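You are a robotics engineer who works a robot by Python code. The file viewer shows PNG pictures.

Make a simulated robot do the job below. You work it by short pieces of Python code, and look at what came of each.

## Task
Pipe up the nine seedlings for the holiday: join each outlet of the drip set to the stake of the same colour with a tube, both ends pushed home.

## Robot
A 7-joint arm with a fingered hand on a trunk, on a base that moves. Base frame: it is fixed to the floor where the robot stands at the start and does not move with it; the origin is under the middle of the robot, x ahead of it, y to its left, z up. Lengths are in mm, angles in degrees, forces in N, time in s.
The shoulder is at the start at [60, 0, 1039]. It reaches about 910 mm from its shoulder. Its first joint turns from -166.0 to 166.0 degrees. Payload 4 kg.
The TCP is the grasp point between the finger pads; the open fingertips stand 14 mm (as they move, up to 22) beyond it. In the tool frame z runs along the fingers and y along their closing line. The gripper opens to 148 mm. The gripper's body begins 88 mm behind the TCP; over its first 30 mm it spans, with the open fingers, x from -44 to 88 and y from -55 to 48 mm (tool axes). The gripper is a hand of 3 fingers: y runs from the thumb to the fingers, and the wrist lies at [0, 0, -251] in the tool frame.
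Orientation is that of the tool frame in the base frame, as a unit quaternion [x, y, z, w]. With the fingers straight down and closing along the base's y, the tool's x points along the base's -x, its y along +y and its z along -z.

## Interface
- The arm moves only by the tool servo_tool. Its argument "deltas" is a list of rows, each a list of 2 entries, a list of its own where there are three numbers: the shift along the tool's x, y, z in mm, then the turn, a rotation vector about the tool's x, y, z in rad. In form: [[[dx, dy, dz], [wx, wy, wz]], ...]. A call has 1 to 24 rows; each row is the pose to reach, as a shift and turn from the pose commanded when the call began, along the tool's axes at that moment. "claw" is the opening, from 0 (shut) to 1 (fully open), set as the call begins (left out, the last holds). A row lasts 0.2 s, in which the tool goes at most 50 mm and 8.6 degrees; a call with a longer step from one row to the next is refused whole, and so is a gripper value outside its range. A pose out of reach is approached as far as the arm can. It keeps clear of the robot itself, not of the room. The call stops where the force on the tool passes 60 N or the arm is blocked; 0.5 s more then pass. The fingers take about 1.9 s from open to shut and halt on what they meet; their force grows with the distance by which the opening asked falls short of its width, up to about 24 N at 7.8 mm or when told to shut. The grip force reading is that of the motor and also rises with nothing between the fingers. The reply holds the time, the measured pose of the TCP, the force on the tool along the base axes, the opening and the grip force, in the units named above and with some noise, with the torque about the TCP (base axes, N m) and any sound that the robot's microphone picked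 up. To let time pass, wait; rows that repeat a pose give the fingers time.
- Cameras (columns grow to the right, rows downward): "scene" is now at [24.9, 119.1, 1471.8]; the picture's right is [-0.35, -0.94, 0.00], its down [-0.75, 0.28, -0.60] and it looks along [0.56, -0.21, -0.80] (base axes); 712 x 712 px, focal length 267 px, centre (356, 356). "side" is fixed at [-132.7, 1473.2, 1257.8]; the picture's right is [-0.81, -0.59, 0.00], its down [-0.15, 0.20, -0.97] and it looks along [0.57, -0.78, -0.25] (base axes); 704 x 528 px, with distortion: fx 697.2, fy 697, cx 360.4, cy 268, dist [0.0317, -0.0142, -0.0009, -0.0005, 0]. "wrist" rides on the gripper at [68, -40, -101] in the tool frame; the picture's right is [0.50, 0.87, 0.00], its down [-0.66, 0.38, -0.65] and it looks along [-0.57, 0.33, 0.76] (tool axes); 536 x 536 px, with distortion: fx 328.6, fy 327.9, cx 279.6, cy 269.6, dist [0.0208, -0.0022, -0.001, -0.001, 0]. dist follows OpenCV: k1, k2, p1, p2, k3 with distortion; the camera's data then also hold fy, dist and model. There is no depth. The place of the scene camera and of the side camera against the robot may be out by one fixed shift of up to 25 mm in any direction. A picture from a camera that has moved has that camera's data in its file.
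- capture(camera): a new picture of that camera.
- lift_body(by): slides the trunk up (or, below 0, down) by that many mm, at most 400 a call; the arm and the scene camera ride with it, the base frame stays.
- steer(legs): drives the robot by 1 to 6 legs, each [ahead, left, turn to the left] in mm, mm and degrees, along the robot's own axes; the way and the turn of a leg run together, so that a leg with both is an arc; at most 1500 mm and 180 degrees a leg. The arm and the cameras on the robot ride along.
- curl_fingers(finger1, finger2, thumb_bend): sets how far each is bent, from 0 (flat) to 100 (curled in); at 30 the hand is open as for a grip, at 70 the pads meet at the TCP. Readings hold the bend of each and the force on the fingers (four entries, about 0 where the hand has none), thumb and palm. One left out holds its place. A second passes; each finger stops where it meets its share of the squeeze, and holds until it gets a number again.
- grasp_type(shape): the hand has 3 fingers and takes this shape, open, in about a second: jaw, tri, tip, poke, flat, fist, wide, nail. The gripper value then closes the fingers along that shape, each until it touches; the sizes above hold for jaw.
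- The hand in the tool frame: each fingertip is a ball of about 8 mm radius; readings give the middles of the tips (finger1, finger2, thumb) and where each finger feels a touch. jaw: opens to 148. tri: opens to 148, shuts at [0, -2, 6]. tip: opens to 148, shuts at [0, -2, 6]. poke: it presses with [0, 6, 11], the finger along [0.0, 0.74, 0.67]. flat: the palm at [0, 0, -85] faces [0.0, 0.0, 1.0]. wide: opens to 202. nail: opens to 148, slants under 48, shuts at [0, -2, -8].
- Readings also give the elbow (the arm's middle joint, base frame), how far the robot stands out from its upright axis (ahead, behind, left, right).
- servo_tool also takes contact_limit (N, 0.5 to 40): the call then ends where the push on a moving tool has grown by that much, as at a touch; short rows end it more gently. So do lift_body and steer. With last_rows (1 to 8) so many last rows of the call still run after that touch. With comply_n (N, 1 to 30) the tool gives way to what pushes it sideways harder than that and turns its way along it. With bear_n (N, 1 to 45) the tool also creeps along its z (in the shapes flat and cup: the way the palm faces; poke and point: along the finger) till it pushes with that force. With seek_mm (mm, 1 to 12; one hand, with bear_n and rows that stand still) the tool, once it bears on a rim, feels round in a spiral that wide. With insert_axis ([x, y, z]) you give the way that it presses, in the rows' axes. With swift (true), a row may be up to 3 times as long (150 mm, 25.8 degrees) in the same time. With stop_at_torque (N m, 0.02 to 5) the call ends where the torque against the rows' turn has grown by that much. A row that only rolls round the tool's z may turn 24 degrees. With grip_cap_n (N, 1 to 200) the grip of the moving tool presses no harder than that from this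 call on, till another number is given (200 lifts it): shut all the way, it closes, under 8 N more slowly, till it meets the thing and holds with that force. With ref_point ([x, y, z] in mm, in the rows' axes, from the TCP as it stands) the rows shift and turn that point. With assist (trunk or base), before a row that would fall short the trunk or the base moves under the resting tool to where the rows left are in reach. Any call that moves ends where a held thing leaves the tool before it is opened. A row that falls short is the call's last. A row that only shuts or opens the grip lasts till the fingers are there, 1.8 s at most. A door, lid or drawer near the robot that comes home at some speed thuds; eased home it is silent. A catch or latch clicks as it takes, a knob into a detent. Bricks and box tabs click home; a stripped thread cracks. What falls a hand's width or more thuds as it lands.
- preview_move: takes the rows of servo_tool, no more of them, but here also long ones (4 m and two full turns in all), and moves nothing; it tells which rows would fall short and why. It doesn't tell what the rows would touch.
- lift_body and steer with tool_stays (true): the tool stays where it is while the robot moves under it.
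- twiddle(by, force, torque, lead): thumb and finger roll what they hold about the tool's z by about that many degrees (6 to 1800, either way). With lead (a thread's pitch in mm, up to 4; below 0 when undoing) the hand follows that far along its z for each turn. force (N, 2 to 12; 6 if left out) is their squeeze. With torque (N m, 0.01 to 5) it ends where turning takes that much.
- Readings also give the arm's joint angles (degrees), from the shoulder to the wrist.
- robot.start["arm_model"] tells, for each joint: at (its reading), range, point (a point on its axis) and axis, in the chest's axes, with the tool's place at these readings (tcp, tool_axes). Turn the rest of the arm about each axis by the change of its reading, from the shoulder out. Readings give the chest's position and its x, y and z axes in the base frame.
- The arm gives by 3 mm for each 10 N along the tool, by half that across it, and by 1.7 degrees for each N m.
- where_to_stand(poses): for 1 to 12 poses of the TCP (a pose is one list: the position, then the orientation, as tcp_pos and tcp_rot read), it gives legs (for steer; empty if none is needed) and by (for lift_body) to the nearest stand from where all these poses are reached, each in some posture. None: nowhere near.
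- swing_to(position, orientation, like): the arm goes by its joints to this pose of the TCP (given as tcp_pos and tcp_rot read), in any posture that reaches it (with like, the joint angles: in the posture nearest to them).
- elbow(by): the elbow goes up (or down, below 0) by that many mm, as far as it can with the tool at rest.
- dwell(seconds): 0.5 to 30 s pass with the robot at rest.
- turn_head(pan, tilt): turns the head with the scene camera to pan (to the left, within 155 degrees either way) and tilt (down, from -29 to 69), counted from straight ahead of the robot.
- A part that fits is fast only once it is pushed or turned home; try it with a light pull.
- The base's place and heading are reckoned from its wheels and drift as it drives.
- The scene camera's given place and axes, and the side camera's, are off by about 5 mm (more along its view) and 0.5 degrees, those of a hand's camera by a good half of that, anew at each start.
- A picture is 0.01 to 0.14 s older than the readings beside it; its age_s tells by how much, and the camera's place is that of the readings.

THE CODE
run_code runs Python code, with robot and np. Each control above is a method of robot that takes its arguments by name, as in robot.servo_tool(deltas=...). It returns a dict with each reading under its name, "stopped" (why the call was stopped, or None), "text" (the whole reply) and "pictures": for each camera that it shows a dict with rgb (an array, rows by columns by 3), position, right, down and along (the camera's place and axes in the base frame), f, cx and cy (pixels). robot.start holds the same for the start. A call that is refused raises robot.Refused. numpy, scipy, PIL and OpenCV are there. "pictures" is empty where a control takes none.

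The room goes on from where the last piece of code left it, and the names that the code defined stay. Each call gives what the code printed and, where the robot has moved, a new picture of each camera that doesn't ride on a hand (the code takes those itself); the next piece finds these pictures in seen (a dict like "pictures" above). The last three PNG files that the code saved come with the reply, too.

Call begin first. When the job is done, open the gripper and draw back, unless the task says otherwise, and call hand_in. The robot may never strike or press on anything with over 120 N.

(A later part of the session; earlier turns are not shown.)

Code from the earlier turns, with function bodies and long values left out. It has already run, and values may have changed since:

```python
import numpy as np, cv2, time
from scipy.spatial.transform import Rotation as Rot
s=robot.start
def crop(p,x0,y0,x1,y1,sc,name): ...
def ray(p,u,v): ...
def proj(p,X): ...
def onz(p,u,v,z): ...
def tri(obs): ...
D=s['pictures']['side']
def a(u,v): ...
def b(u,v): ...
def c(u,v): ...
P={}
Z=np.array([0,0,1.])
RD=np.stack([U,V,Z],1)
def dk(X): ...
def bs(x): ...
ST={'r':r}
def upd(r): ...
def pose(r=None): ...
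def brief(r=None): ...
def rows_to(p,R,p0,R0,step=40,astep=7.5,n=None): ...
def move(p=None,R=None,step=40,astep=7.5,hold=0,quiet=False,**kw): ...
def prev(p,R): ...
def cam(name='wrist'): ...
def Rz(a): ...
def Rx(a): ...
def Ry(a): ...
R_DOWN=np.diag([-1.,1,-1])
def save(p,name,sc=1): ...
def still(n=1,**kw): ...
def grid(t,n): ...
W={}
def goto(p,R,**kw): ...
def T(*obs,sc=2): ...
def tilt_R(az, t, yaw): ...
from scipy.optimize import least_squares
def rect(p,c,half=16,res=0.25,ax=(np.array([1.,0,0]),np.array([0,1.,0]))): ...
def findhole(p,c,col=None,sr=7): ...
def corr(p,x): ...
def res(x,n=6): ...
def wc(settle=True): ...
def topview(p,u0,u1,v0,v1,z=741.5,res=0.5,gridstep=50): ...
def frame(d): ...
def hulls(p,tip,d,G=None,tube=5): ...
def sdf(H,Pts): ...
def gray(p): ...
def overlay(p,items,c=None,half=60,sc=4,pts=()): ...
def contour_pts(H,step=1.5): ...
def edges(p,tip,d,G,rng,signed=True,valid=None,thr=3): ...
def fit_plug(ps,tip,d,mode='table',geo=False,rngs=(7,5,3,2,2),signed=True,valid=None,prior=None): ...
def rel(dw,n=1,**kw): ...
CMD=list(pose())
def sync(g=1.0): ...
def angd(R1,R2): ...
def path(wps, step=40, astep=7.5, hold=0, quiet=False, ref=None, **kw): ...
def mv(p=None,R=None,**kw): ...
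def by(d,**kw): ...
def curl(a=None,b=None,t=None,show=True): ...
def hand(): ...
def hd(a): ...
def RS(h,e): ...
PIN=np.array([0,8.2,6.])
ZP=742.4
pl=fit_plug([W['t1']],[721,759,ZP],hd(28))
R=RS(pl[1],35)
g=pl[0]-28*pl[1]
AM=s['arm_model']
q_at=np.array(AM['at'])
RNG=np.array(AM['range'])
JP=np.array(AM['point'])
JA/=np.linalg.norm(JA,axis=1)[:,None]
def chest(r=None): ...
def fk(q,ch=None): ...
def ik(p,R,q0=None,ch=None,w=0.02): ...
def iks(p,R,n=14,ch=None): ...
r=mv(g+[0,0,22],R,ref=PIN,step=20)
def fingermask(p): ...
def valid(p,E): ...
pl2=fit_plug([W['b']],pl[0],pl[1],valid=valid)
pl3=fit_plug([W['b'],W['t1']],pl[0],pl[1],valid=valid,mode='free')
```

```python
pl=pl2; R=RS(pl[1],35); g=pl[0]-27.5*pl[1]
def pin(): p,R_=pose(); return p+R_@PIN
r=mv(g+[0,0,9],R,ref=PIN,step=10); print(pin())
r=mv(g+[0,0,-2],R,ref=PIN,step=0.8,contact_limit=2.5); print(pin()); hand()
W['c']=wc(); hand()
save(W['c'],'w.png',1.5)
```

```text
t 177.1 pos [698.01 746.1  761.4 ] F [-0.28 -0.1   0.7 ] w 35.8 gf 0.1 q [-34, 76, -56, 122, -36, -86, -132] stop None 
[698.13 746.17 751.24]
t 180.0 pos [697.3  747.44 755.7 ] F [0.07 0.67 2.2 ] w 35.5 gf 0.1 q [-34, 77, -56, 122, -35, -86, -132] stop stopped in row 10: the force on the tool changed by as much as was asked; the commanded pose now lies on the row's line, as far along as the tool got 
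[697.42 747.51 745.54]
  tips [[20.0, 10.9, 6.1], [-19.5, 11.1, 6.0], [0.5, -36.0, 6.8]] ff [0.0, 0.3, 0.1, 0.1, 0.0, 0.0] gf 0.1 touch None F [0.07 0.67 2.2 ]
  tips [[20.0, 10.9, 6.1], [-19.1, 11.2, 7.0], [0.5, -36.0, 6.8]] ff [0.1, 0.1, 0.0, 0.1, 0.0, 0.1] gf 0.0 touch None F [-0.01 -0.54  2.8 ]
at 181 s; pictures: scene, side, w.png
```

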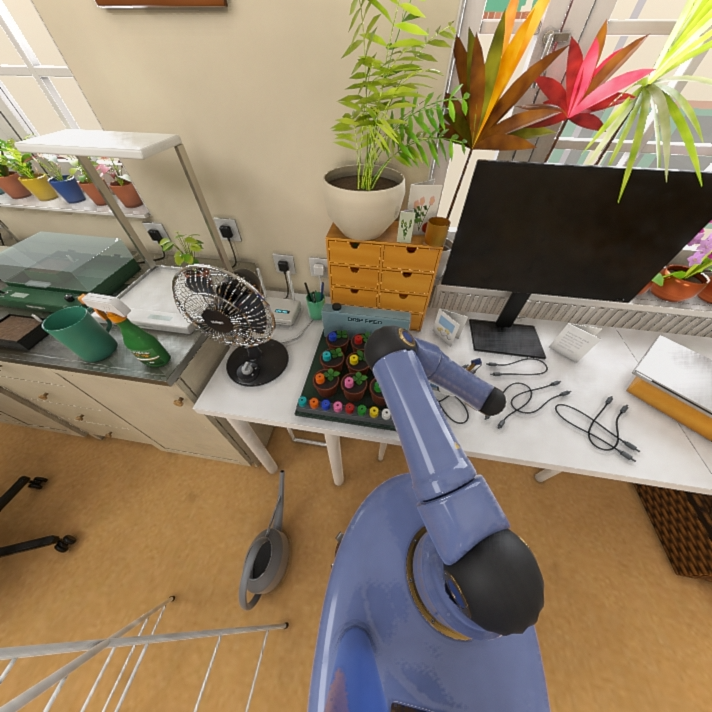

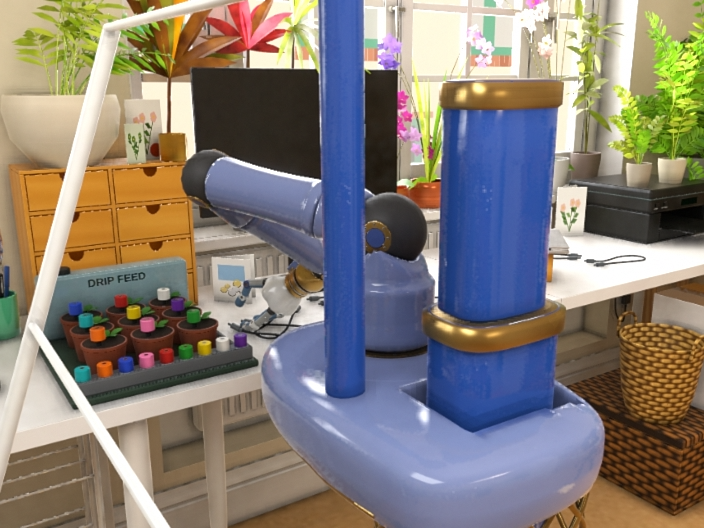

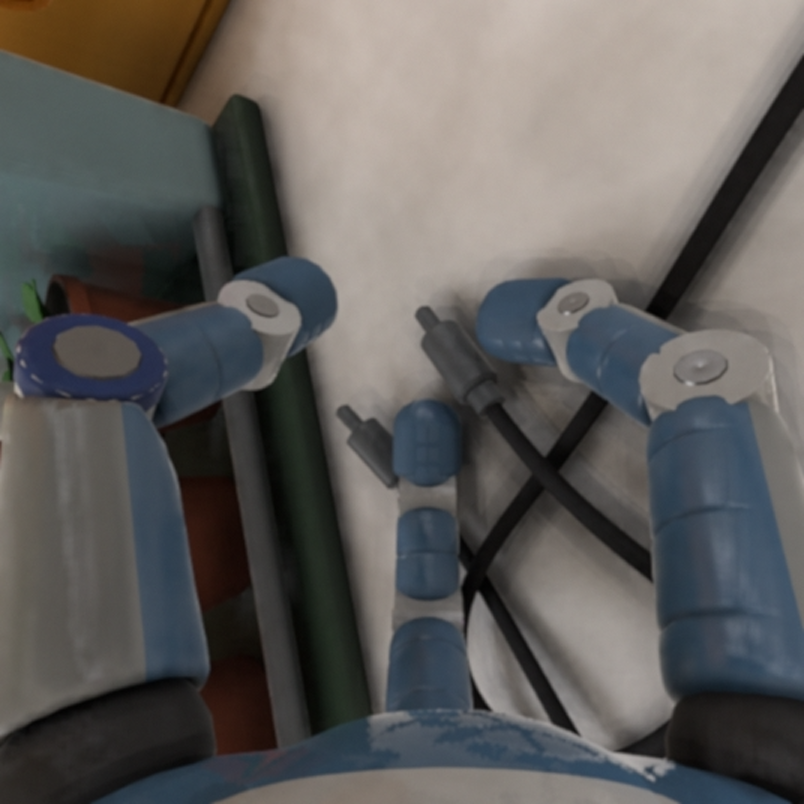

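```python
curl(65,65)
r=by([0,0,-4],step=0.6,contact_limit=2.5); print(pin()); hand()
curl(72,72)
upd(robot.dwell(seconds=0.5)); hand()
W['c']=wc()
r=by([0,0,30],step=6); hand()
W['d']=wc(); hand()
save(np.hstack([W['c']['rgb'][150:380,180:450],W['d']['rgb'][150:380,180:450]]),'w.png',2.5)
```

```text
tips [[15.4, 8.9, 5.8], [-15.1, 9.2, 5.8], [0.5, -36.0, 6.8]] ff [0.1, 0.0, 0.0, 0.0, 0.0, 0.0] gf 0.1 touch None F [-0.04 -0.76  0.2 ]
t 183.7 pos [696.22 747.46 754.5 ] F [0.19 0.07 3.5 ] w 31.0 gf 1.5 q [-34, 77, -56, 121, -35, -86, -132] stop stopped in row 7: the force on the tool changed by as much as was asked; the commanded pose now lies on the row's line, as far along as the tool got 
[696.38 747.52 744.34]
  tips [[14.2, 7.8, 6.4], [-15.1, 9.2, 5.8], [0.5, -36.0, 6.8]] ff [2.2, 1.7, 0.0, 0.0, 0.0, 0.0] gf 1.5 touch [[16.5, 16.0, 12.8], [-17.9, 15.7, 10.4], None] F [0.19 0.07 3.5 ]
  tips [[11.0, 4.9, 6.7], [-13.0, 6.0, 8.4], [0.5, -36.0, 6.8]] ff [3.7, 3.7, 0.1, 0.0, 0.1, 0.0] gf 3.1 touch [[5.1, 5.9, 7.6], [-8.6, 8.0, 8.8], None] F [ 0.81  0.41 -0.8 ]
  tips [[11.0, 4.9, 6.7], [-13.0, 6.0, 8.4], [0.5, -36.0, 6.8]] ff [3.8, 3.6, 0.0, 0.0, 0.0, 0.1] gf 3.7 touch [[4.7, 5.4, 7.7], [-6.8, 7.4, 8.4], None] F [-0.48  1.    0.  ]
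t 188.9 pos [697.48 744.94 782.7 ] F [0.49 0.4  0.  ] w 27.2 gf 3.3 q [-35, 74, -59, 123, -39, -86, -131] stop None 
  tips [[11.0, 4.9, 6.7], [-12.6, 6.2, 7.0], [0.5, -36.0, 6.8]] ff [3.7, 3.5, 0.0, 0.0, 0.0, 0.0] gf 3.3 touch [[4.8, 6.3, 7.7], [-7.4, 6.7, 7.9], None] F [0.49 0.4  0.  ]
  tips [[11.0, 4.9, 6.7], [-12.6, 6.2, 7.0], [0.5, -36.0, 6.8]] ff [3.7, 3.6, 0.1, 0.1, 0.1, 0.0] gf 3.1 touch [[5.1, 5.8, 8.4], [-7.8, 6.2, 7.8], None] F [ 0.56  0.21 -0.4 ]
at 190 s; pictures: scene, side, w.png
```

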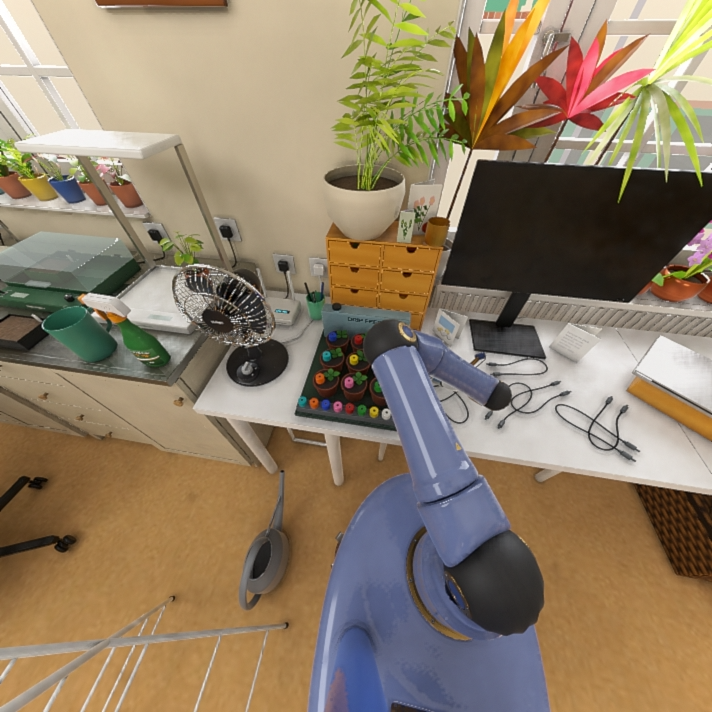

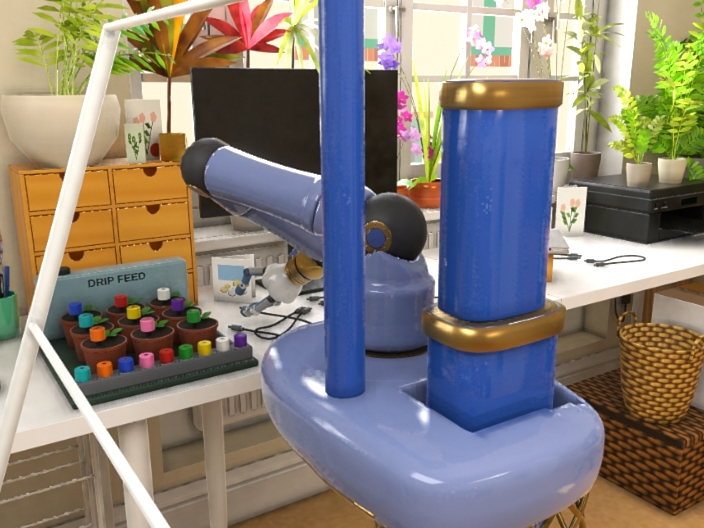

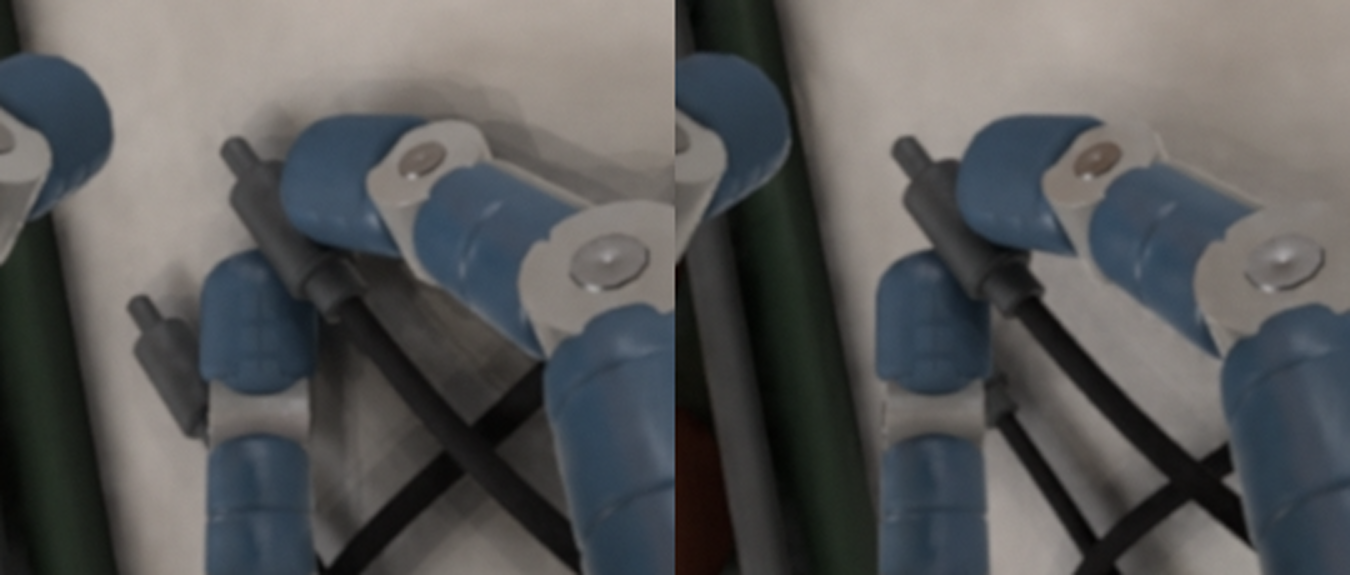

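```python
def toolcam(p):
    q=dict(p); pt,Rt=p['tcp']
    q['position']=(p['position']-pt)@Rt
    for k in('right','down','along'): q[k]=p[k]@Rt
    return q
def tips(): return np.array(ST['r']['fingertips'])
def inhand(p,tip,d,center=None,wgt=1.0,rngs=(7,5,3,2,2),signed=False):
    q=toolcam(p)
    c_=tips()[:2].mean(0) if center is None else center
    def prior(t_,d_):
        v=c_-t_; v=v-d_*(v@d_); return np.r_[v*[1.0,0.3,0.3]*wgt,d_[0]*10*wgt]
    return fit_plug([q],tip,d,mode='free',valid=valid,prior=prior,rngs=rngs,signed=signed)
d_t=np.array([0,-np.sin(np.radians(35)),np.cos(np.radians(35))])
ih=inhand(W['d'],PIN+27.5*d_t,d_t); print(ih,np.degrees(np.arcsin(ih[1])))
t=[overlay(toolcam(W['d']),[ih[:2]],half=55)]
r=by([0,0,-12],step=6)
for f in [(80,80,None),(None,None,67),(None,None,74)]:
    curl(*f); w=wc(); hand()
    ih=inhand(w,*ih[:2]); print(ih[0],np.degrees(np.arcsin(ih[1])),ih[3]); t.append(overlay(toolcam(w),[ih[:2]],half=55))
save(grid(t,2),'w.png')
```

```text
(array([-1.73, -6.65, 29.77]), array([-0.01, -0.61,  0.79]), array([10.8 , 32.3 , 38.6 ,  2.75,  6.4 ,  4.2 ]), (0.02, [68])) [ -0.5  -37.54  52.45]
t 190.5 pos [696.73 745.52 770.5 ] F [-0.09 -0.03 -0.6 ] w 27.2 gf 3.4 q [-34, 75, -57, 122, -37, -86, -132] stop None 
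  tips [[10.7, 1.2, 6.5], [-11.9, 3.0, 6.3], [0.5, -36.0, 6.8]] ff [7.8, 7.7, 0.0, 0.0, 0.0, 0.0] gf 7.5 touch [[6.0, 1.7, 6.8], [-6.8, 3.7, 6.4], None] F [0.9  0.44 0.8 ]
  tips [[10.7, 1.2, 6.5], [-11.9, 3.0, 6.3], [0.5, -36.0, 6.8]] ff [7.8, 7.6, 0.0, 0.1, 0.0, 0.1] gf 7.9 touch [[5.4, 1.8, 5.8], [-7.0, 2.6, 6.2], None] F [ 0.7  -0.17 -0.2 ]
[ -1.04 -11.95  28.42] [ -1.16 -41.04  48.94] (0.03, [67])
  tips [[10.7, 1.2, 6.5], [-11.9, 3.0, 6.3], [0.0, -14.8, 5.7]] ff [7.8, 7.6, 0.1, 0.0, 0.1, 0.0] gf 7.8 touch [[6.5, 2.1, 6.7], [-7.8, 3.6, 6.2], None] F [ 0.03 -0.09 -0.1 ]
  tips [[10.7, 1.2, 6.5], [-11.9, 3.0, 6.3], [0.0, -14.8, 5.7]] ff [7.7, 7.6, 0.1, 0.0, 0.0, 0.0] gf 7.4 touch [[6.6, 1.7, 6.3], [-7.3, 3.1, 6.7], None] F [ 0.21  0.29 -0.2 ]
[ -0.52 -12.41  27.99] [  0.15 -42.81  47.19] (0.03, [31])
  tips [[8.2, 4.4, 6.2], [-9.2, 4.2, 5.0], [0.4, -2.3, 2.9]] ff [0.0, 0.0, 0.1, 0.0, 0.0, 0.0] gf 0.1 touch None F [-0.47  0.68  0.3 ]
  tips [[8.2, 4.4, 6.2], [-9.2, 4.2, 5.0], [-0.7, -3.1, 2.7]] ff [0.0, 0.1, 0.0, 0.1, 0.1, 0.0] gf 0.0 touch None F [-1.22  0.4   0.3 ]
[ -0.5  -13.61  27.02] [  0.   -39.91  50.09] (0.0, [0])
at 197 s; pictures: scene, side, w.png
```

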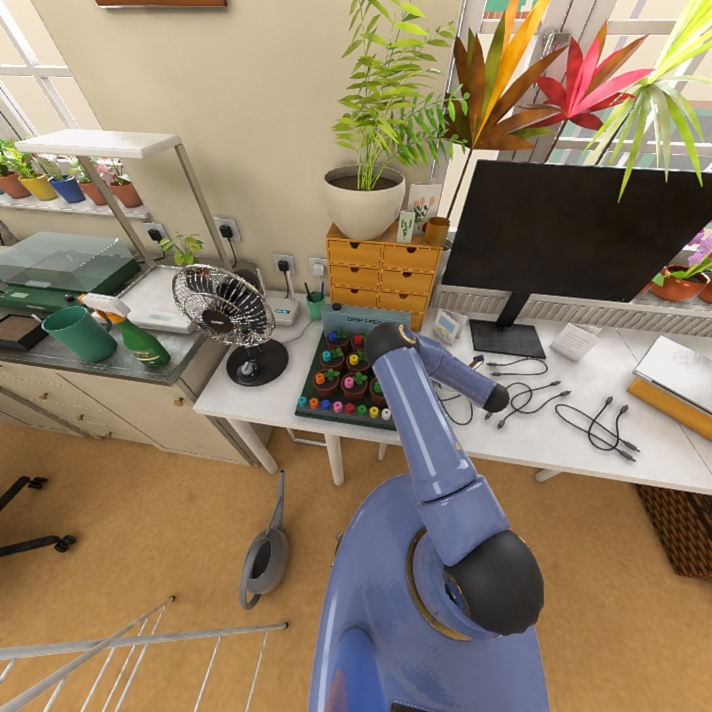

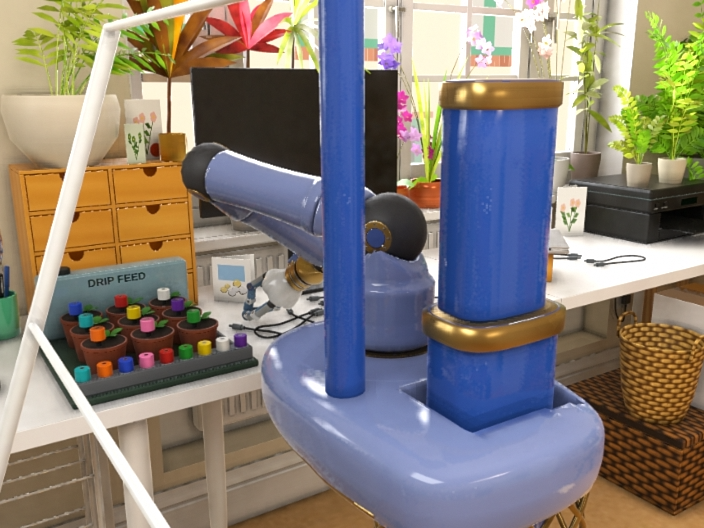

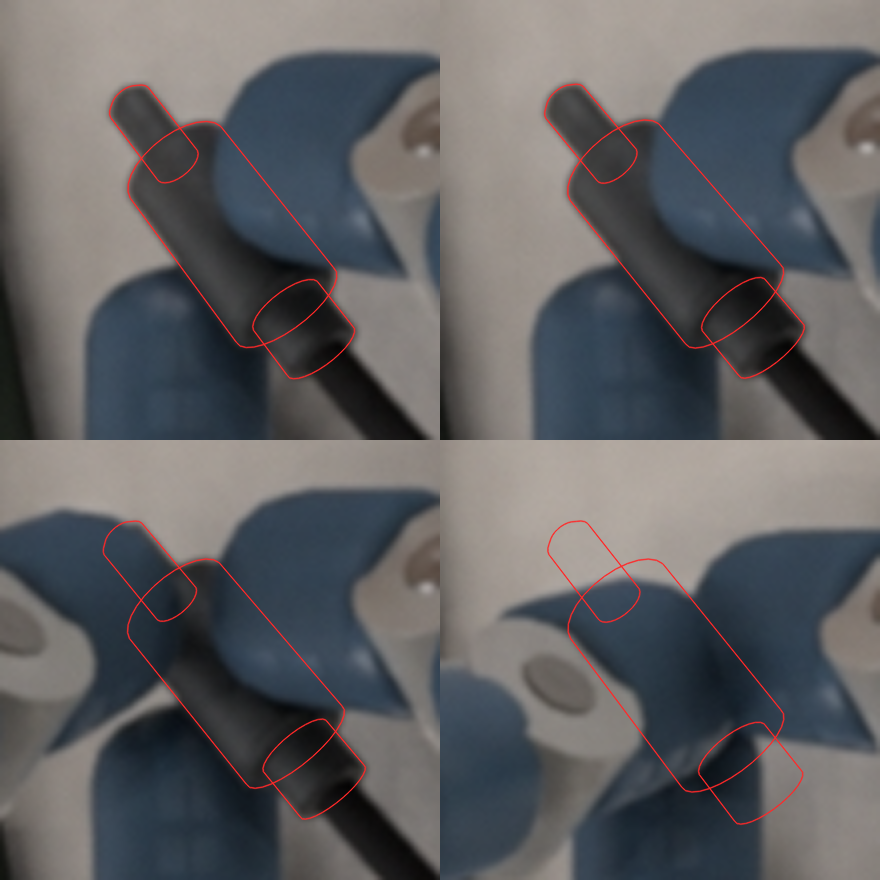

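```python
curl(62,62,45)
W['b']=wc()
save(np.hstack([W['b']['rgb'],topview(W['b'],630,764,690,824,z=ZP,res=0.25,gridstep=20)[:536,:536]]),'w.png')
```

```text
tips [[20.4, 11.1, 6.2], [-19.2, 12.3, 5.6], [-0.7, -51.4, 6.8]] ff [0.0, 0.1, 0.0, 0.0, 0.1, 0.1] gf 0.1 touch None F [-0.37 -0.14  0.4 ]
at 204 s; pictures: scene, side, w.png
```

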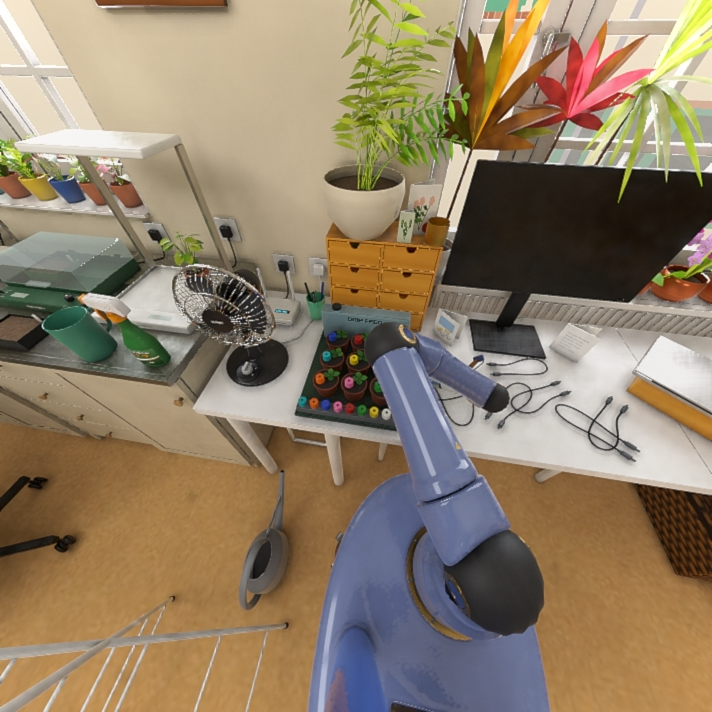

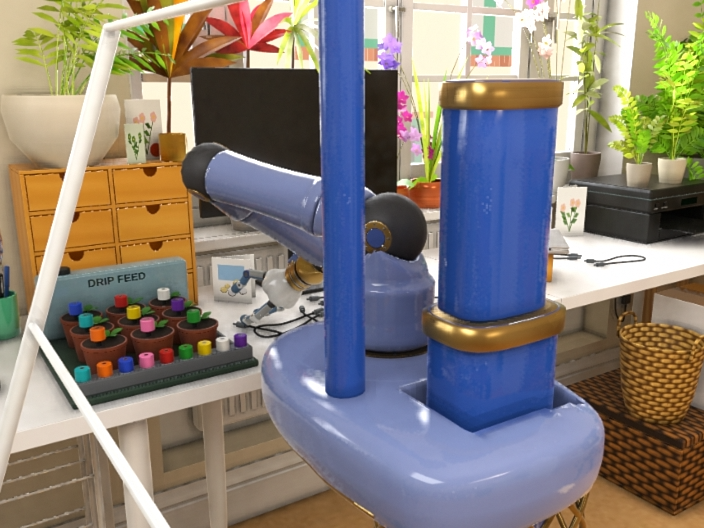

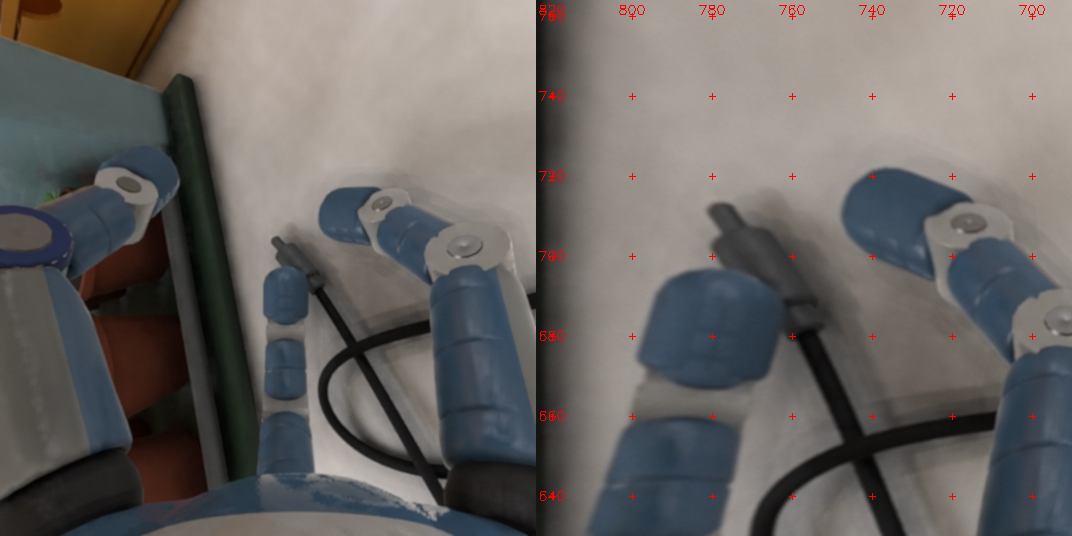

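```python
r=by([0,0,120]); 
r=mv([620,690,940.],tilt_R(0,20,-30),claw=1.0); print(dk(r['elbow']))
W['t1']=wc(); save(topview(W['t1'],450,850,480,880),'a.png')
```

```text
t 206.2 pos [693.64 745.22 890.2 ] F [-0.13  0.06  0.1 ] w 53.2 gf 0.1 q [-41, 61, -72, 127, -53, -84, -123] stop None 
t 211.9 pos [619.   689.73 939.5 ] F [ 0.19  0.07 -0.3 ] w 147.0 gf 0.0 q [-33, 68, -85, 78, -127, -104, 74] stop None 
[ 449.48  890.53 1163.3 ]
at 212 s; pictures: scene, side, a.png
```

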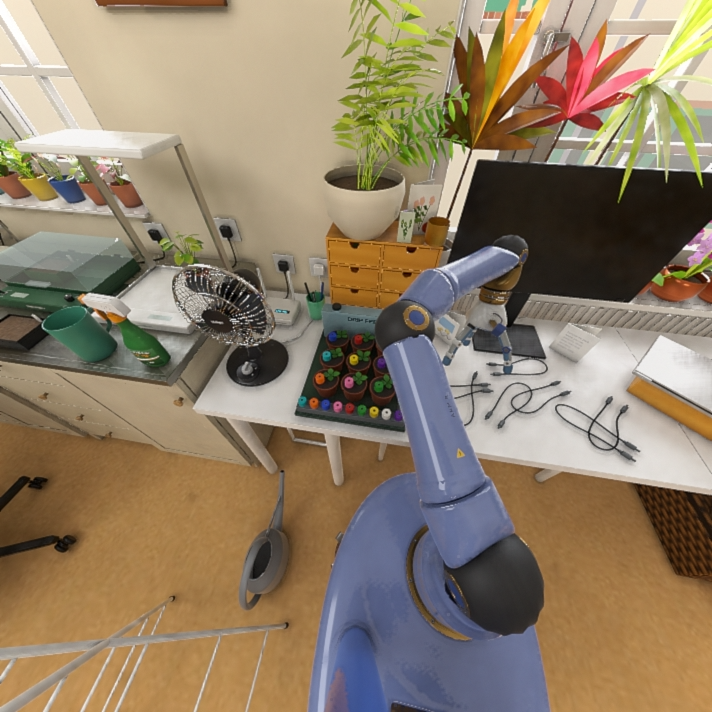

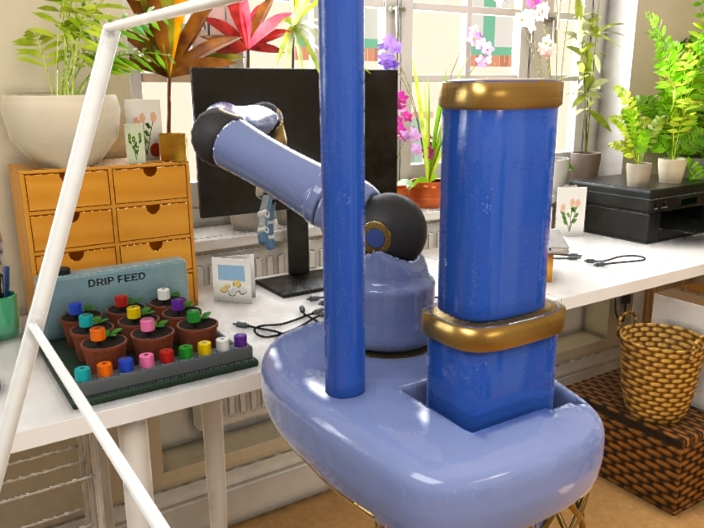

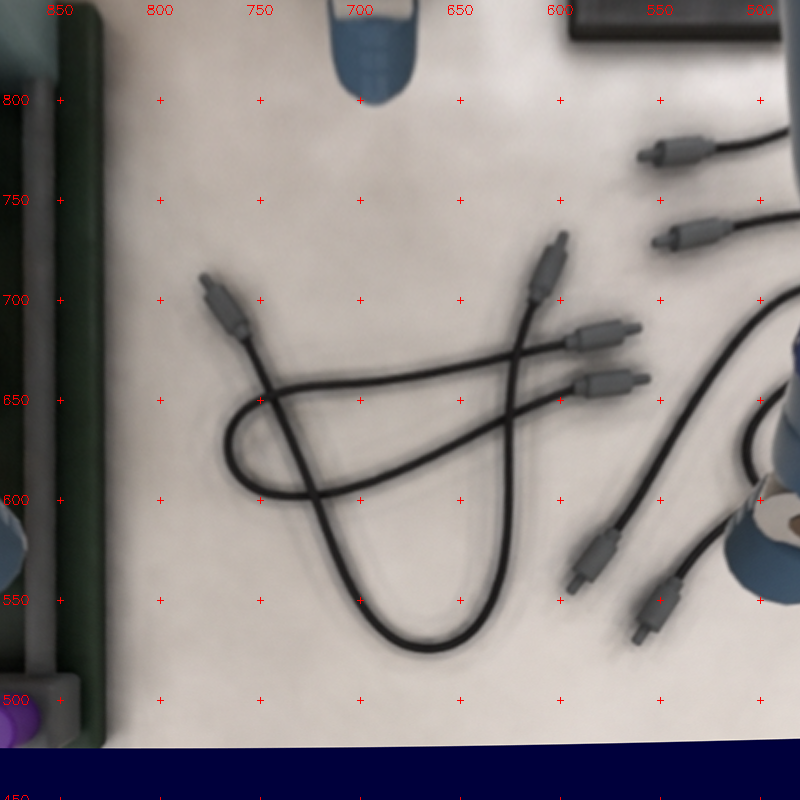

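```python
def todesk(p):
    q=dict(p)
    for k in ('position','right','down','along'): q[k]=dk(p[k])
    return q
Sc=todesk(seen['scene']); P60=todesk(P[60]); Sd=todesk(D)
fc=tri([(Sc,222,305),(P60,487,168)]); print('fan',fc, 52/266.8*np.linalg.norm(fc[0]-Sc['position']))
print('fan base',onz(Sc,258,362,760))
print('drawer top',tri([(Sc,440,250),(Sd,188,163)]),tri([(Sc,328,238),(Sd,18,170)]))
print('tank',tri([(Sc,409,318),(Sd,186,262)]))
def plan(p,R,ch=None,show=True,q_like=None):
    ch=ch or chest(); best=None
    for q5 in (0,-70,70,-130,130):
        for q7 in (-120,0,120):
            q0=np.array([0,30,0,100,q5,50,q7],float)
            def f(q):
                a,b,_=fk(q,ch); return np.r_[a-p,300*Rot.from_matrix(b.T@R).as_rotvec(),0.02*q[2],0.05*max(0,abs(q[4])-140),0.05*max(0,abs(q[6])-150),0.1*max(0,20-q[5]),0.1*max(0,q[5]-105)]
            so=least_squares(f,q0,bounds=(RNG[:,0],RNG[:,1]),max_nfev=25)
            c_=so.cost+1e-5*(so.x[4]**2+so.x[6]**2)
            if best is None or c_<best[0]: best=(c_,so.x,np.linalg.norm(so.fun[:6]))
            if best[0]<0.4: break
        if best[0]<0.4: break
    if show: print('plan',np.round(best[1]).astype(int),'err',round(best[2],2),'elbow',fk(best[1],ch)[2][3])
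    return best[1]
def jpath(q1,n=12,q0=None):
    q0=np.array(ST['r']['joint angles']) if q0 is None else q0
    o=[fk(q0+(q1-q0)*t_) for t_ in np.linspace(0,1,n)]
    T_=np.array([x[0] for x in o]);Wr=np.array([x[2][5] for x in o]);E=np.array([x[2][3] for x in o])
    print(' tcp',T_.min(0).round(),T_.max(0).round(),' wrist',Wr.min(0).round(),Wr.max(0).round(),' elbow',E.min(0).round(),E.max(0).round())
    return o
def swing(p,R,q):
    r=upd(robot.swing_to(position=bs(p).tolist(),orientation=Rot.from_matrix(RD@R).as_quat().tolist(),like=[float(x) for x in q]))
    CMD[0],CMD[1]=np.array(p,float),R
    if r['stopped']: sync()
    brief(); return r
plA=fit_plug([W['t1']],[713,778,ZP],hd(33)); plB=fit_plug([W['t1']],[734,598,ZP],hd(-25)); print(plA,plB)
for pl in (plA,plB):
    R=RS(pl[1],35); g=pl[0]-27.5*pl[1]; q=plan(g+[0,0,150]-R@PIN,R); jpath(q)
for az in (-90,-60):
    q=plan(np.array([499,1134,830.]),RS(hd(az),35+90))
save(W['t1']['rgb'][60:330,130:400],'a.png',4)
```

```text
fan (array([ 659.35, 1378.32, 1002.96]), [3.3, 3.3]) 163.0639229191254
fan base [ 653.71 1344.62  760.  ]
drawer top (array([ 887.15,  798.81, 1088.04]), [2.8, 2.8]) (array([ 912.04, 1133.89, 1087.76]), [2.7, 2.7])
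tank (array([815.94, 848.13, 883.42]), [8.1, 8.1])
(array([712.24, 778.76, 742.4 ]), array([0.82, 0.57, 0.  ]), array([10.8 , 32.3 , 38.6 ,  2.75,  6.4 ,  4.2 ]), (0.24, [49])) (array([732.96, 598.02, 742.4 ]), array([ 0.91, -0.41,  0.  ]), array([10.8 , 32.3 , 38.6 ,  2.75,  6.4 ,  4.2 ]), (0.11, [46]))
plan [ 22  28   6 125 107  39  31] err 0.01 elbow [ 344.91  683.29 1317.85]
 tcp [620. 434. 796.] [864. 763. 975.]  wrist [ 520.  562. 1022.] [ 704.  688. 1175.]  elbow [ 345.  683. 1163.] [ 456.  890. 1318.]
plan [  24   28   18  128 -149   34  -25] err 0.02 elbow [ 342.72  681.84 1318.87]
 tcp [620. 568. 765.] [708. 689. 939.]  wrist [ 520.  576. 1007.] [ 704.  693. 1175.]  elbow [ 343.  682. 1163.] [ 457.  890. 1319.]
plan [ -35   34    1  117   75   28 -123] err 0.06 elbow [ 345.17  874.74 1297.87]
plan [ -21   42   16  100   37   43 -116] err 0.01 elbow [ 400.32  850.54 1262.39]
at 212 s; pictures: a.png
```

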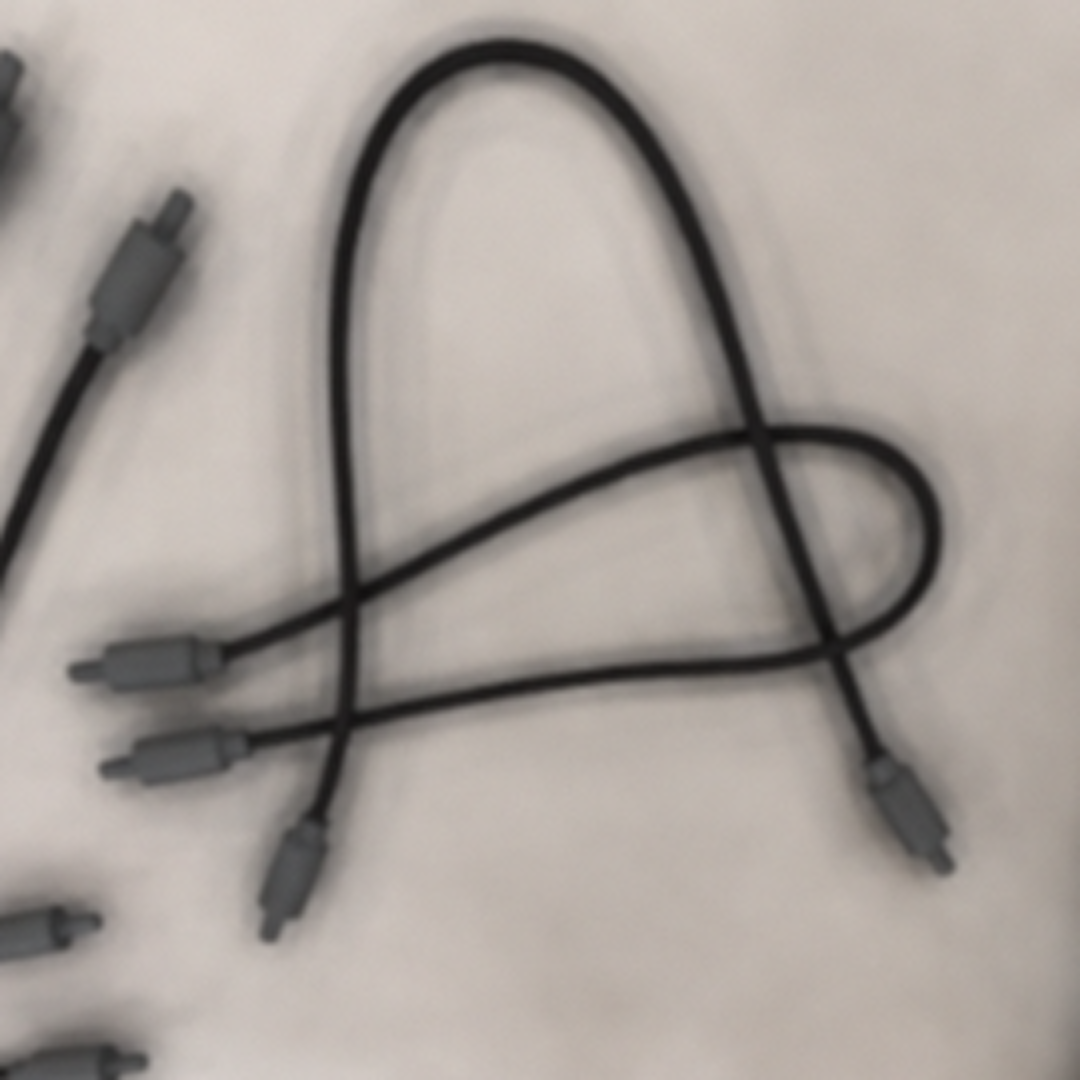

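```python
r=mv([560,690,1060.],tilt_R(0,0,-30))
curl(62,62,50,show=False)
pl=plA; R=RS(pl[1],35); g=pl[0]-27.5*pl[1]
p1=np.array([640,740,1000.]); q=plan(p1,R); o=jpath(q)
print(np.array([x[0] for x in o]).round())
```

```text
t 213.7 pos [ 560.91  688.71 1057.5 ] F [ 0.24 -0.66 -0.4 ] w 147.0 gf 0.2 q [-53, 51, -105, 100, -131, -95, 65] stop None 
plan [ 22   9   0 130  86  44  53] err 0.0 elbow [ 250.16  716.35 1363.93]
 tcp [561. 423. 903.] [ 774.  740. 1074.]  wrist [ 471.  562. 1121.] [ 564.  687. 1309.]  elbow [ 250.  715. 1256.] [ 375.  932. 1364.]
[[ 561.  688. 1059.]
 [ 649.  680. 1035.]
 [ 722.  655. 1042.]
 [ 766.  601. 1063.]
 [ 774.  529. 1074.]
 [ 746.  461. 1059.]
 [ 697.  423. 1016.]
 [ 649.  432.  961.]
 [ 616.  488.  916.]
 [ 608.  573.  903.]
 [ 619.  665.  932.]
 [ 640.  740. 1000.]]
at 215 s; pictures: scene, side
```

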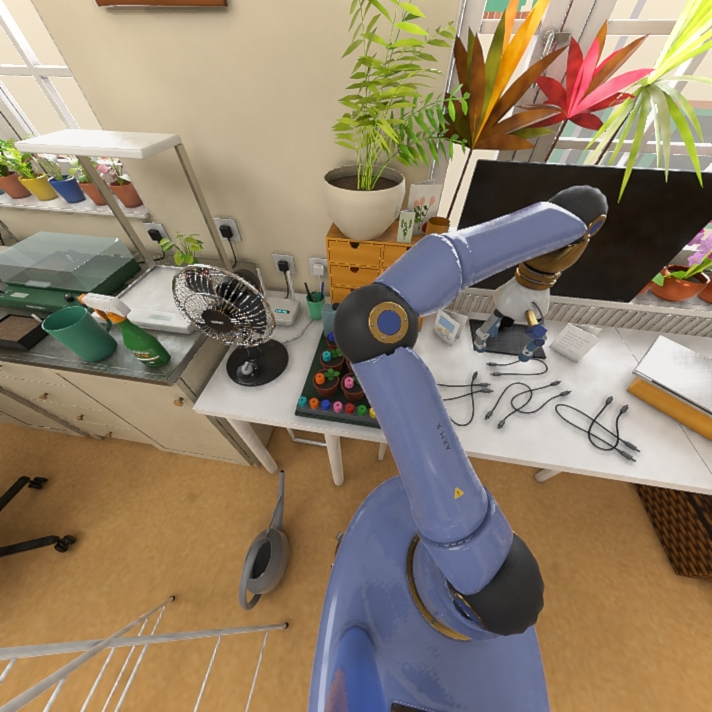

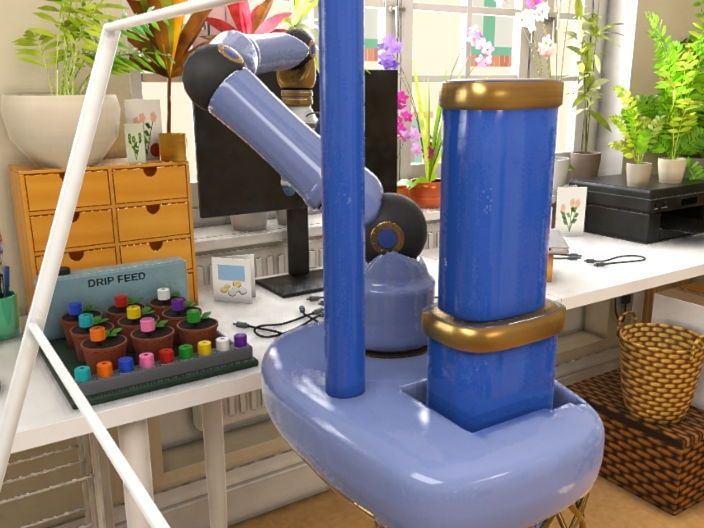

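```python
try:
    r=swing(p1,R,q); print(r['text'].split('\n')[-1])
except robot.Refused as e: print('refused',e)
```

```text
t 220.2 pos [638.74 739.64 999.3 ] F [0.46 0.49 0.  ] w 44.4 gf 0.0 q [19, 9, -3, 130, 86, 44, 54] stop None 
head pan, tilt: [9.9, 50.0]
at 220 s; pictures: scene, side
```

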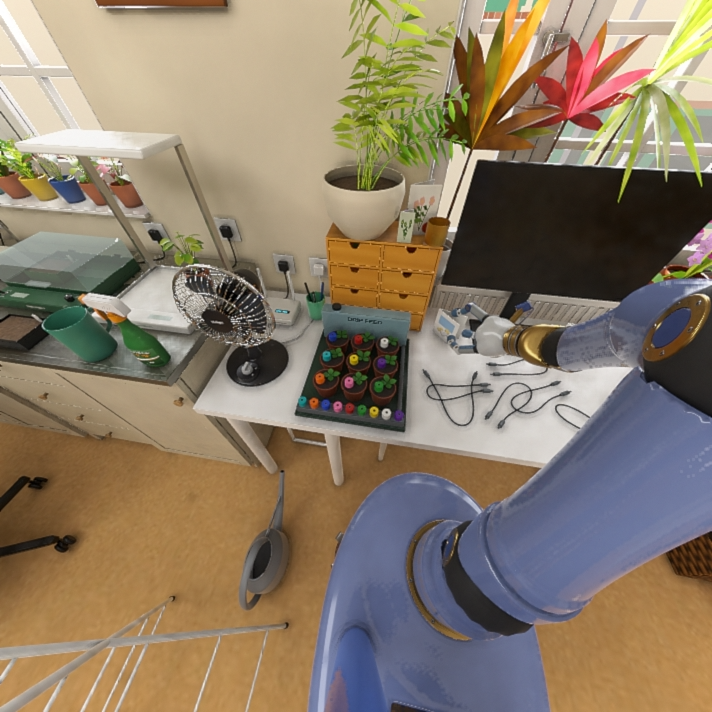

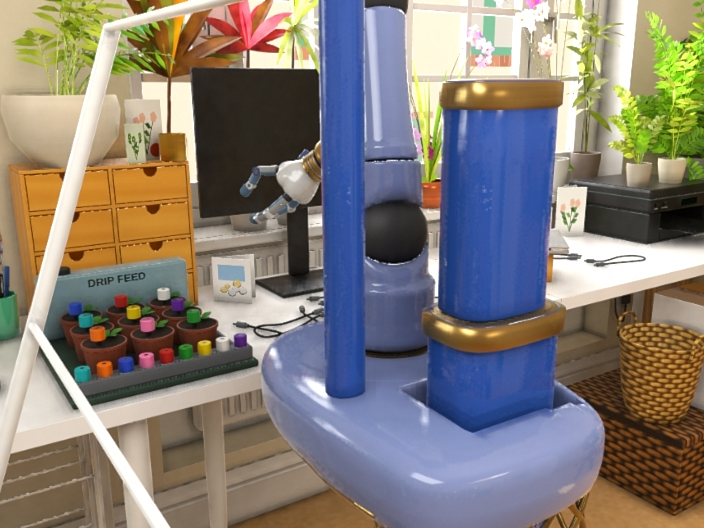

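```python
curl(55,55)
t=[]
for b_ in (85,92,100):
    curl(t=b_); w=wc(); hand(); d=cam('side'); t.append(np.hstack([cv2.resize(w['rgb'],(400,400)),cv2.resize(d['rgb'][140:240,225:325],None,fx=4,fy=4,interpolation=cv2.INTER_CUBIC)]))
curl(62,62)
save(np.vstack(t),'a.png')
```

```text
tips [[31.6, 18.3, 6.3], [-30.9, 17.7, 7.1], [-0.3, -44.4, 6.1]] ff [0.0, 0.0, 0.0, 0.0, 0.0, 0.0] gf 0.0 touch None F [ 0.57 -0.11 -0.4 ]
  tips [[31.6, 18.3, 6.3], [-30.7, 18.5, 6.5], [-0.4, 12.3, -10.1]] ff [0.1, 0.0, 0.0, 0.0, 0.0, 0.0] gf 0.0 touch None F [-0.19 -0.07  0.1 ]
  tips [[31.6, 18.3, 6.3], [-30.7, 18.5, 6.5], [0.0, 16.0, -14.9]] ff [0.0, 0.0, 0.0, 0.0, 0.1, 0.0] gf 0.1 touch None F [-0.41 -0.05  0.5 ]
  tips [[31.6, 18.3, 6.3], [-30.7, 18.5, 6.5], [-0.2, 22.6, -30.3]] ff [0.0, 0.1, 0.1, 0.0, 0.0, 0.0] gf 0.0 touch None F [-0.05  0.41 -0.3 ]
  tips [[31.6, 18.3, 6.3], [-30.7, 18.5, 6.5], [-0.2, 22.6, -30.3]] ff [0.1, 0.0, 0.0, 0.0, 0.2, 0.0] gf 0.2 touch None F [-0.33 -0.55 -0.9 ]
  tips [[31.6, 18.3, 6.3], [-30.7, 18.5, 6.5], [0.3, 27.8, -38.0]] ff [0.0, 0.0, 0.1, 0.1, 0.0, 0.0] gf 0.0 touch None F [ 0.54 -0.01  0.8 ]
  tips [[31.6, 18.3, 6.3], [-30.7, 18.5, 6.5], [0.8, 29.5, -39.1]] ff [0.0, 0.0, 0.1, 0.0, 0.0, 0.1] gf 0.0 touch None F [1.02 0.7  0.2 ]
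  tips [[20.1, 11.8, 4.9], [-19.2, 10.2, 6.4], [-0.3, 28.4, -38.3]] ff [0.0, 0.1, 0.1, 0.1, 0.0, 0.1] gf 0.1 touch None F [-0.58  0.42  0.2 ]
at 227 s; pictures: scene, side, a.png
```

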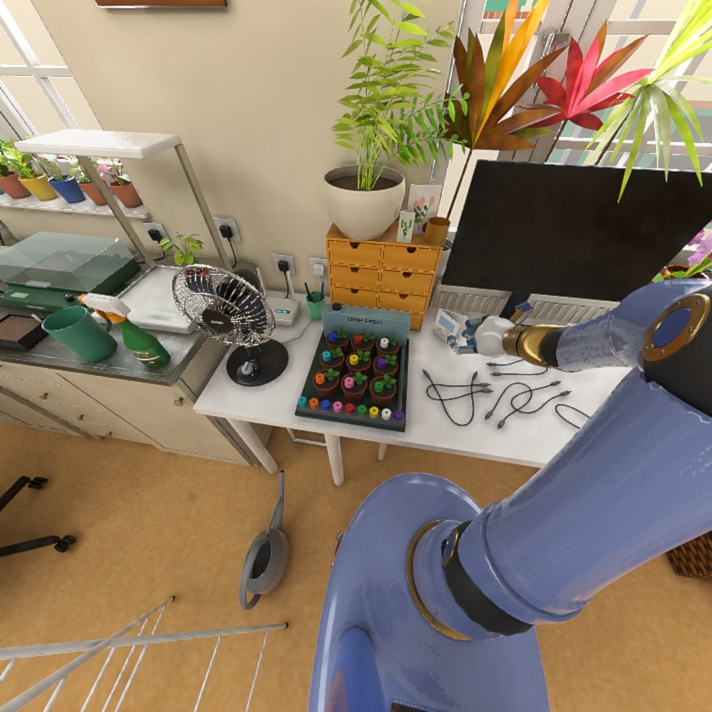

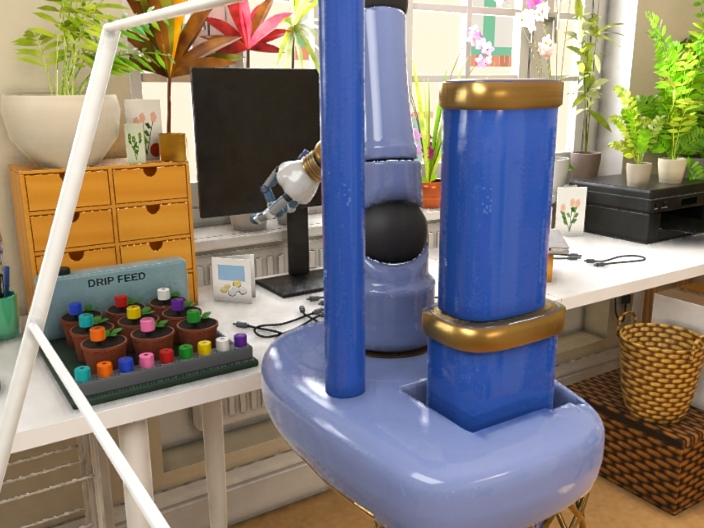

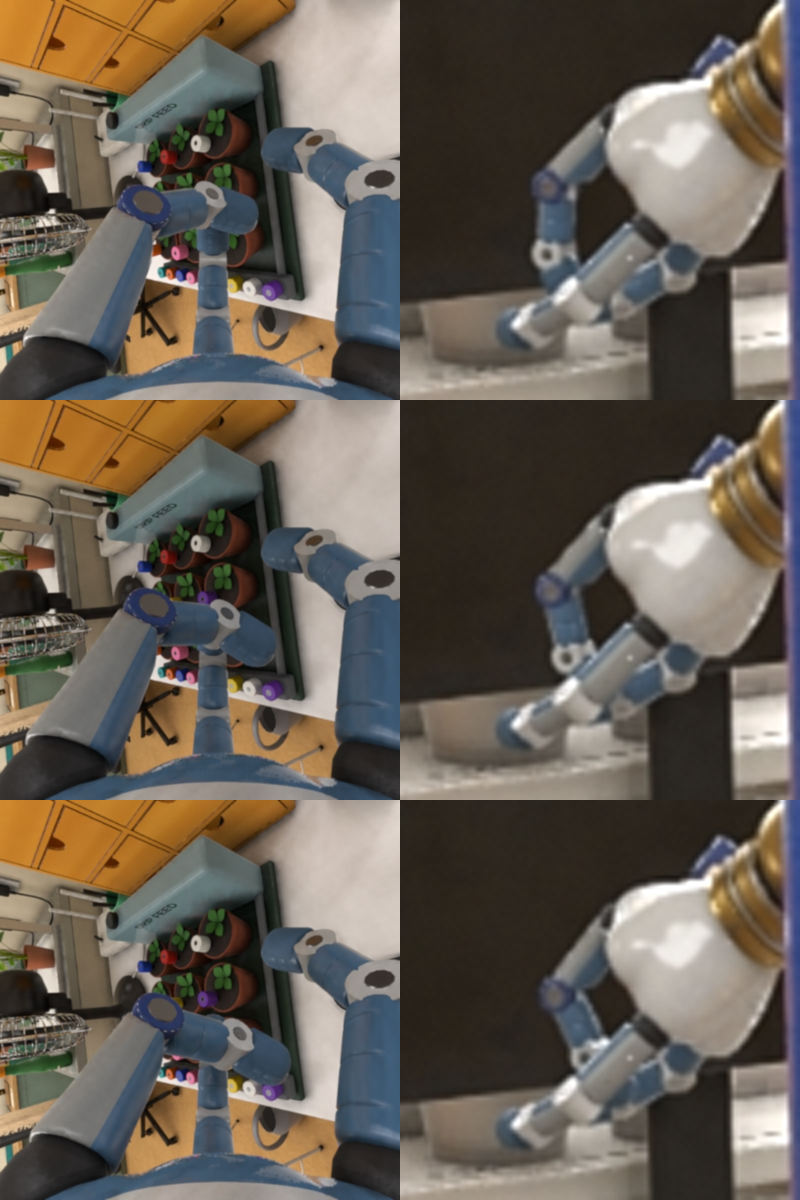

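```python
def dS(e): return np.array([0,-np.sin(np.radians(e)),np.cos(np.radians(e))])
IH=[None,None]
def show_ih(w,name=None):
    return overlay(toolcam(w),[IH],half=55,sc=3)
def pick(pl,e=38,s_g=27.0,z=ZP,op=62):
    R=RS(pl[1],e); g=pl[0]-s_g*pl[1]; g[2]=z
    r=mv(g+[0,0,45],R,ref=PIN,quiet=True)
    if r['stopped']: return None
    r=mv(g+[0,0,16],R,ref=PIN,step=12,quiet=True)
    if r['stopped']: return None
    w=wc(); p2=fit_plug([w],pl[0],pl[1],valid=valid,rngs=(10,7,4,2,2)); t=[overlay(w,[p2[:2]],half=55,sc=3)]
    print('refit',p2[0]-pl[0],np.degrees(np.cross(pl[1],p2[1])[2]).round(1),p2[3])
    if p2[3][1][0]<35 or p2[3][0]>0.5 or np.linalg.norm(p2[0]-pl[0])>7: save(np.hstack(t),'p.png'); print('BAD FIT'); return None
    R=RS(p2[1],e); g=p2[0]-s_g*p2[1]
    r=mv(g+[0,0,8],R,ref=PIN,step=6,quiet=True)
    r=mv(g+[0,0,-3],R,ref=PIN,step=0.8,contact_limit=2.0,quiet=True); z1=pin()[2]
    if z1>g[2]+7: print('touch too high',z1); hand(); save(wc(),'p.png'); return None
    curl(65,65,show=False)
    r=by([0,0,-4],step=0.6,contact_limit=2.0,quiet=True); print('touch z',z1,pin()[2])
    curl(72,72,show=False); upd(robot.dwell(seconds=0.5))
    sync(); by([0,0,2],quiet=True)
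    curl(80,80); 
    r=by([0,0,16],step=5,quiet=True)
    w=wc(); hand()
    c_=tips()[:2].mean(0); ih=inhand(w,c_+s_g*dS(e+3),dS(e+3)); IH[:]=ih[:2]
    print('inhand',ih[0],np.degrees(np.arcsin(ih[1])),ih[3]); t.append(show_ih(w)); save(np.hstack(t),'p.png')
    return True
pick(plA)
```

```text
refit [0.4  0.22 0.  ] 0.4 (0.05, [77])
t 234.2 pos [692.13 763.33 756.  ] F [0.75 1.13 4.7 ] w 36.0 gf 2.3 q [16, 51, 1, 119, 122, 46, 10] stop stopped in row 9: the force on the tool changed by as much as was asked; the commanded pose now lies on the row's line, as far along as the tool got 
t 237.5 pos [690.87 765.   754.4 ] F [-0.15 -0.16  2.  ] w 35.7 gf 1.1 q [16, 51, 1, 119, 123, 46, 10] stop stopped in row 7: the force on the tool changed by as much as was asked; the commanded pose now lies on the row's line, as far along as the tool got 
touch z 745.8438327004717 744.2437735773537
  tips [[11.9, 1.7, 8.2], [-11.4, 2.5, 7.2], [0.3, 28.2, -39.8]] ff [5.4, 5.3, 0.1, 0.0, 0.0, 0.0] gf 5.2 touch [[6.1, 2.9, 9.2], [-5.9, 5.8, 8.2], None] F [-0.36  0.4  -0.2 ]
  tips [[11.9, 1.7, 8.2], [-11.4, 2.5, 7.2], [0.3, 28.2, -39.8]] ff [5.4, 5.3, 0.0, 0.0, 0.0, 0.0] gf 5.0 touch [[6.3, 3.1, 8.5], [-6.2, 4.6, 7.9], None] F [0.29 0.64 1.  ]
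inhand [  4.57 -21.9   18.37] [ -1.61 -51.19  38.77] (0.21, [52])
at 245 s; pictures: scene, side, p.png
```

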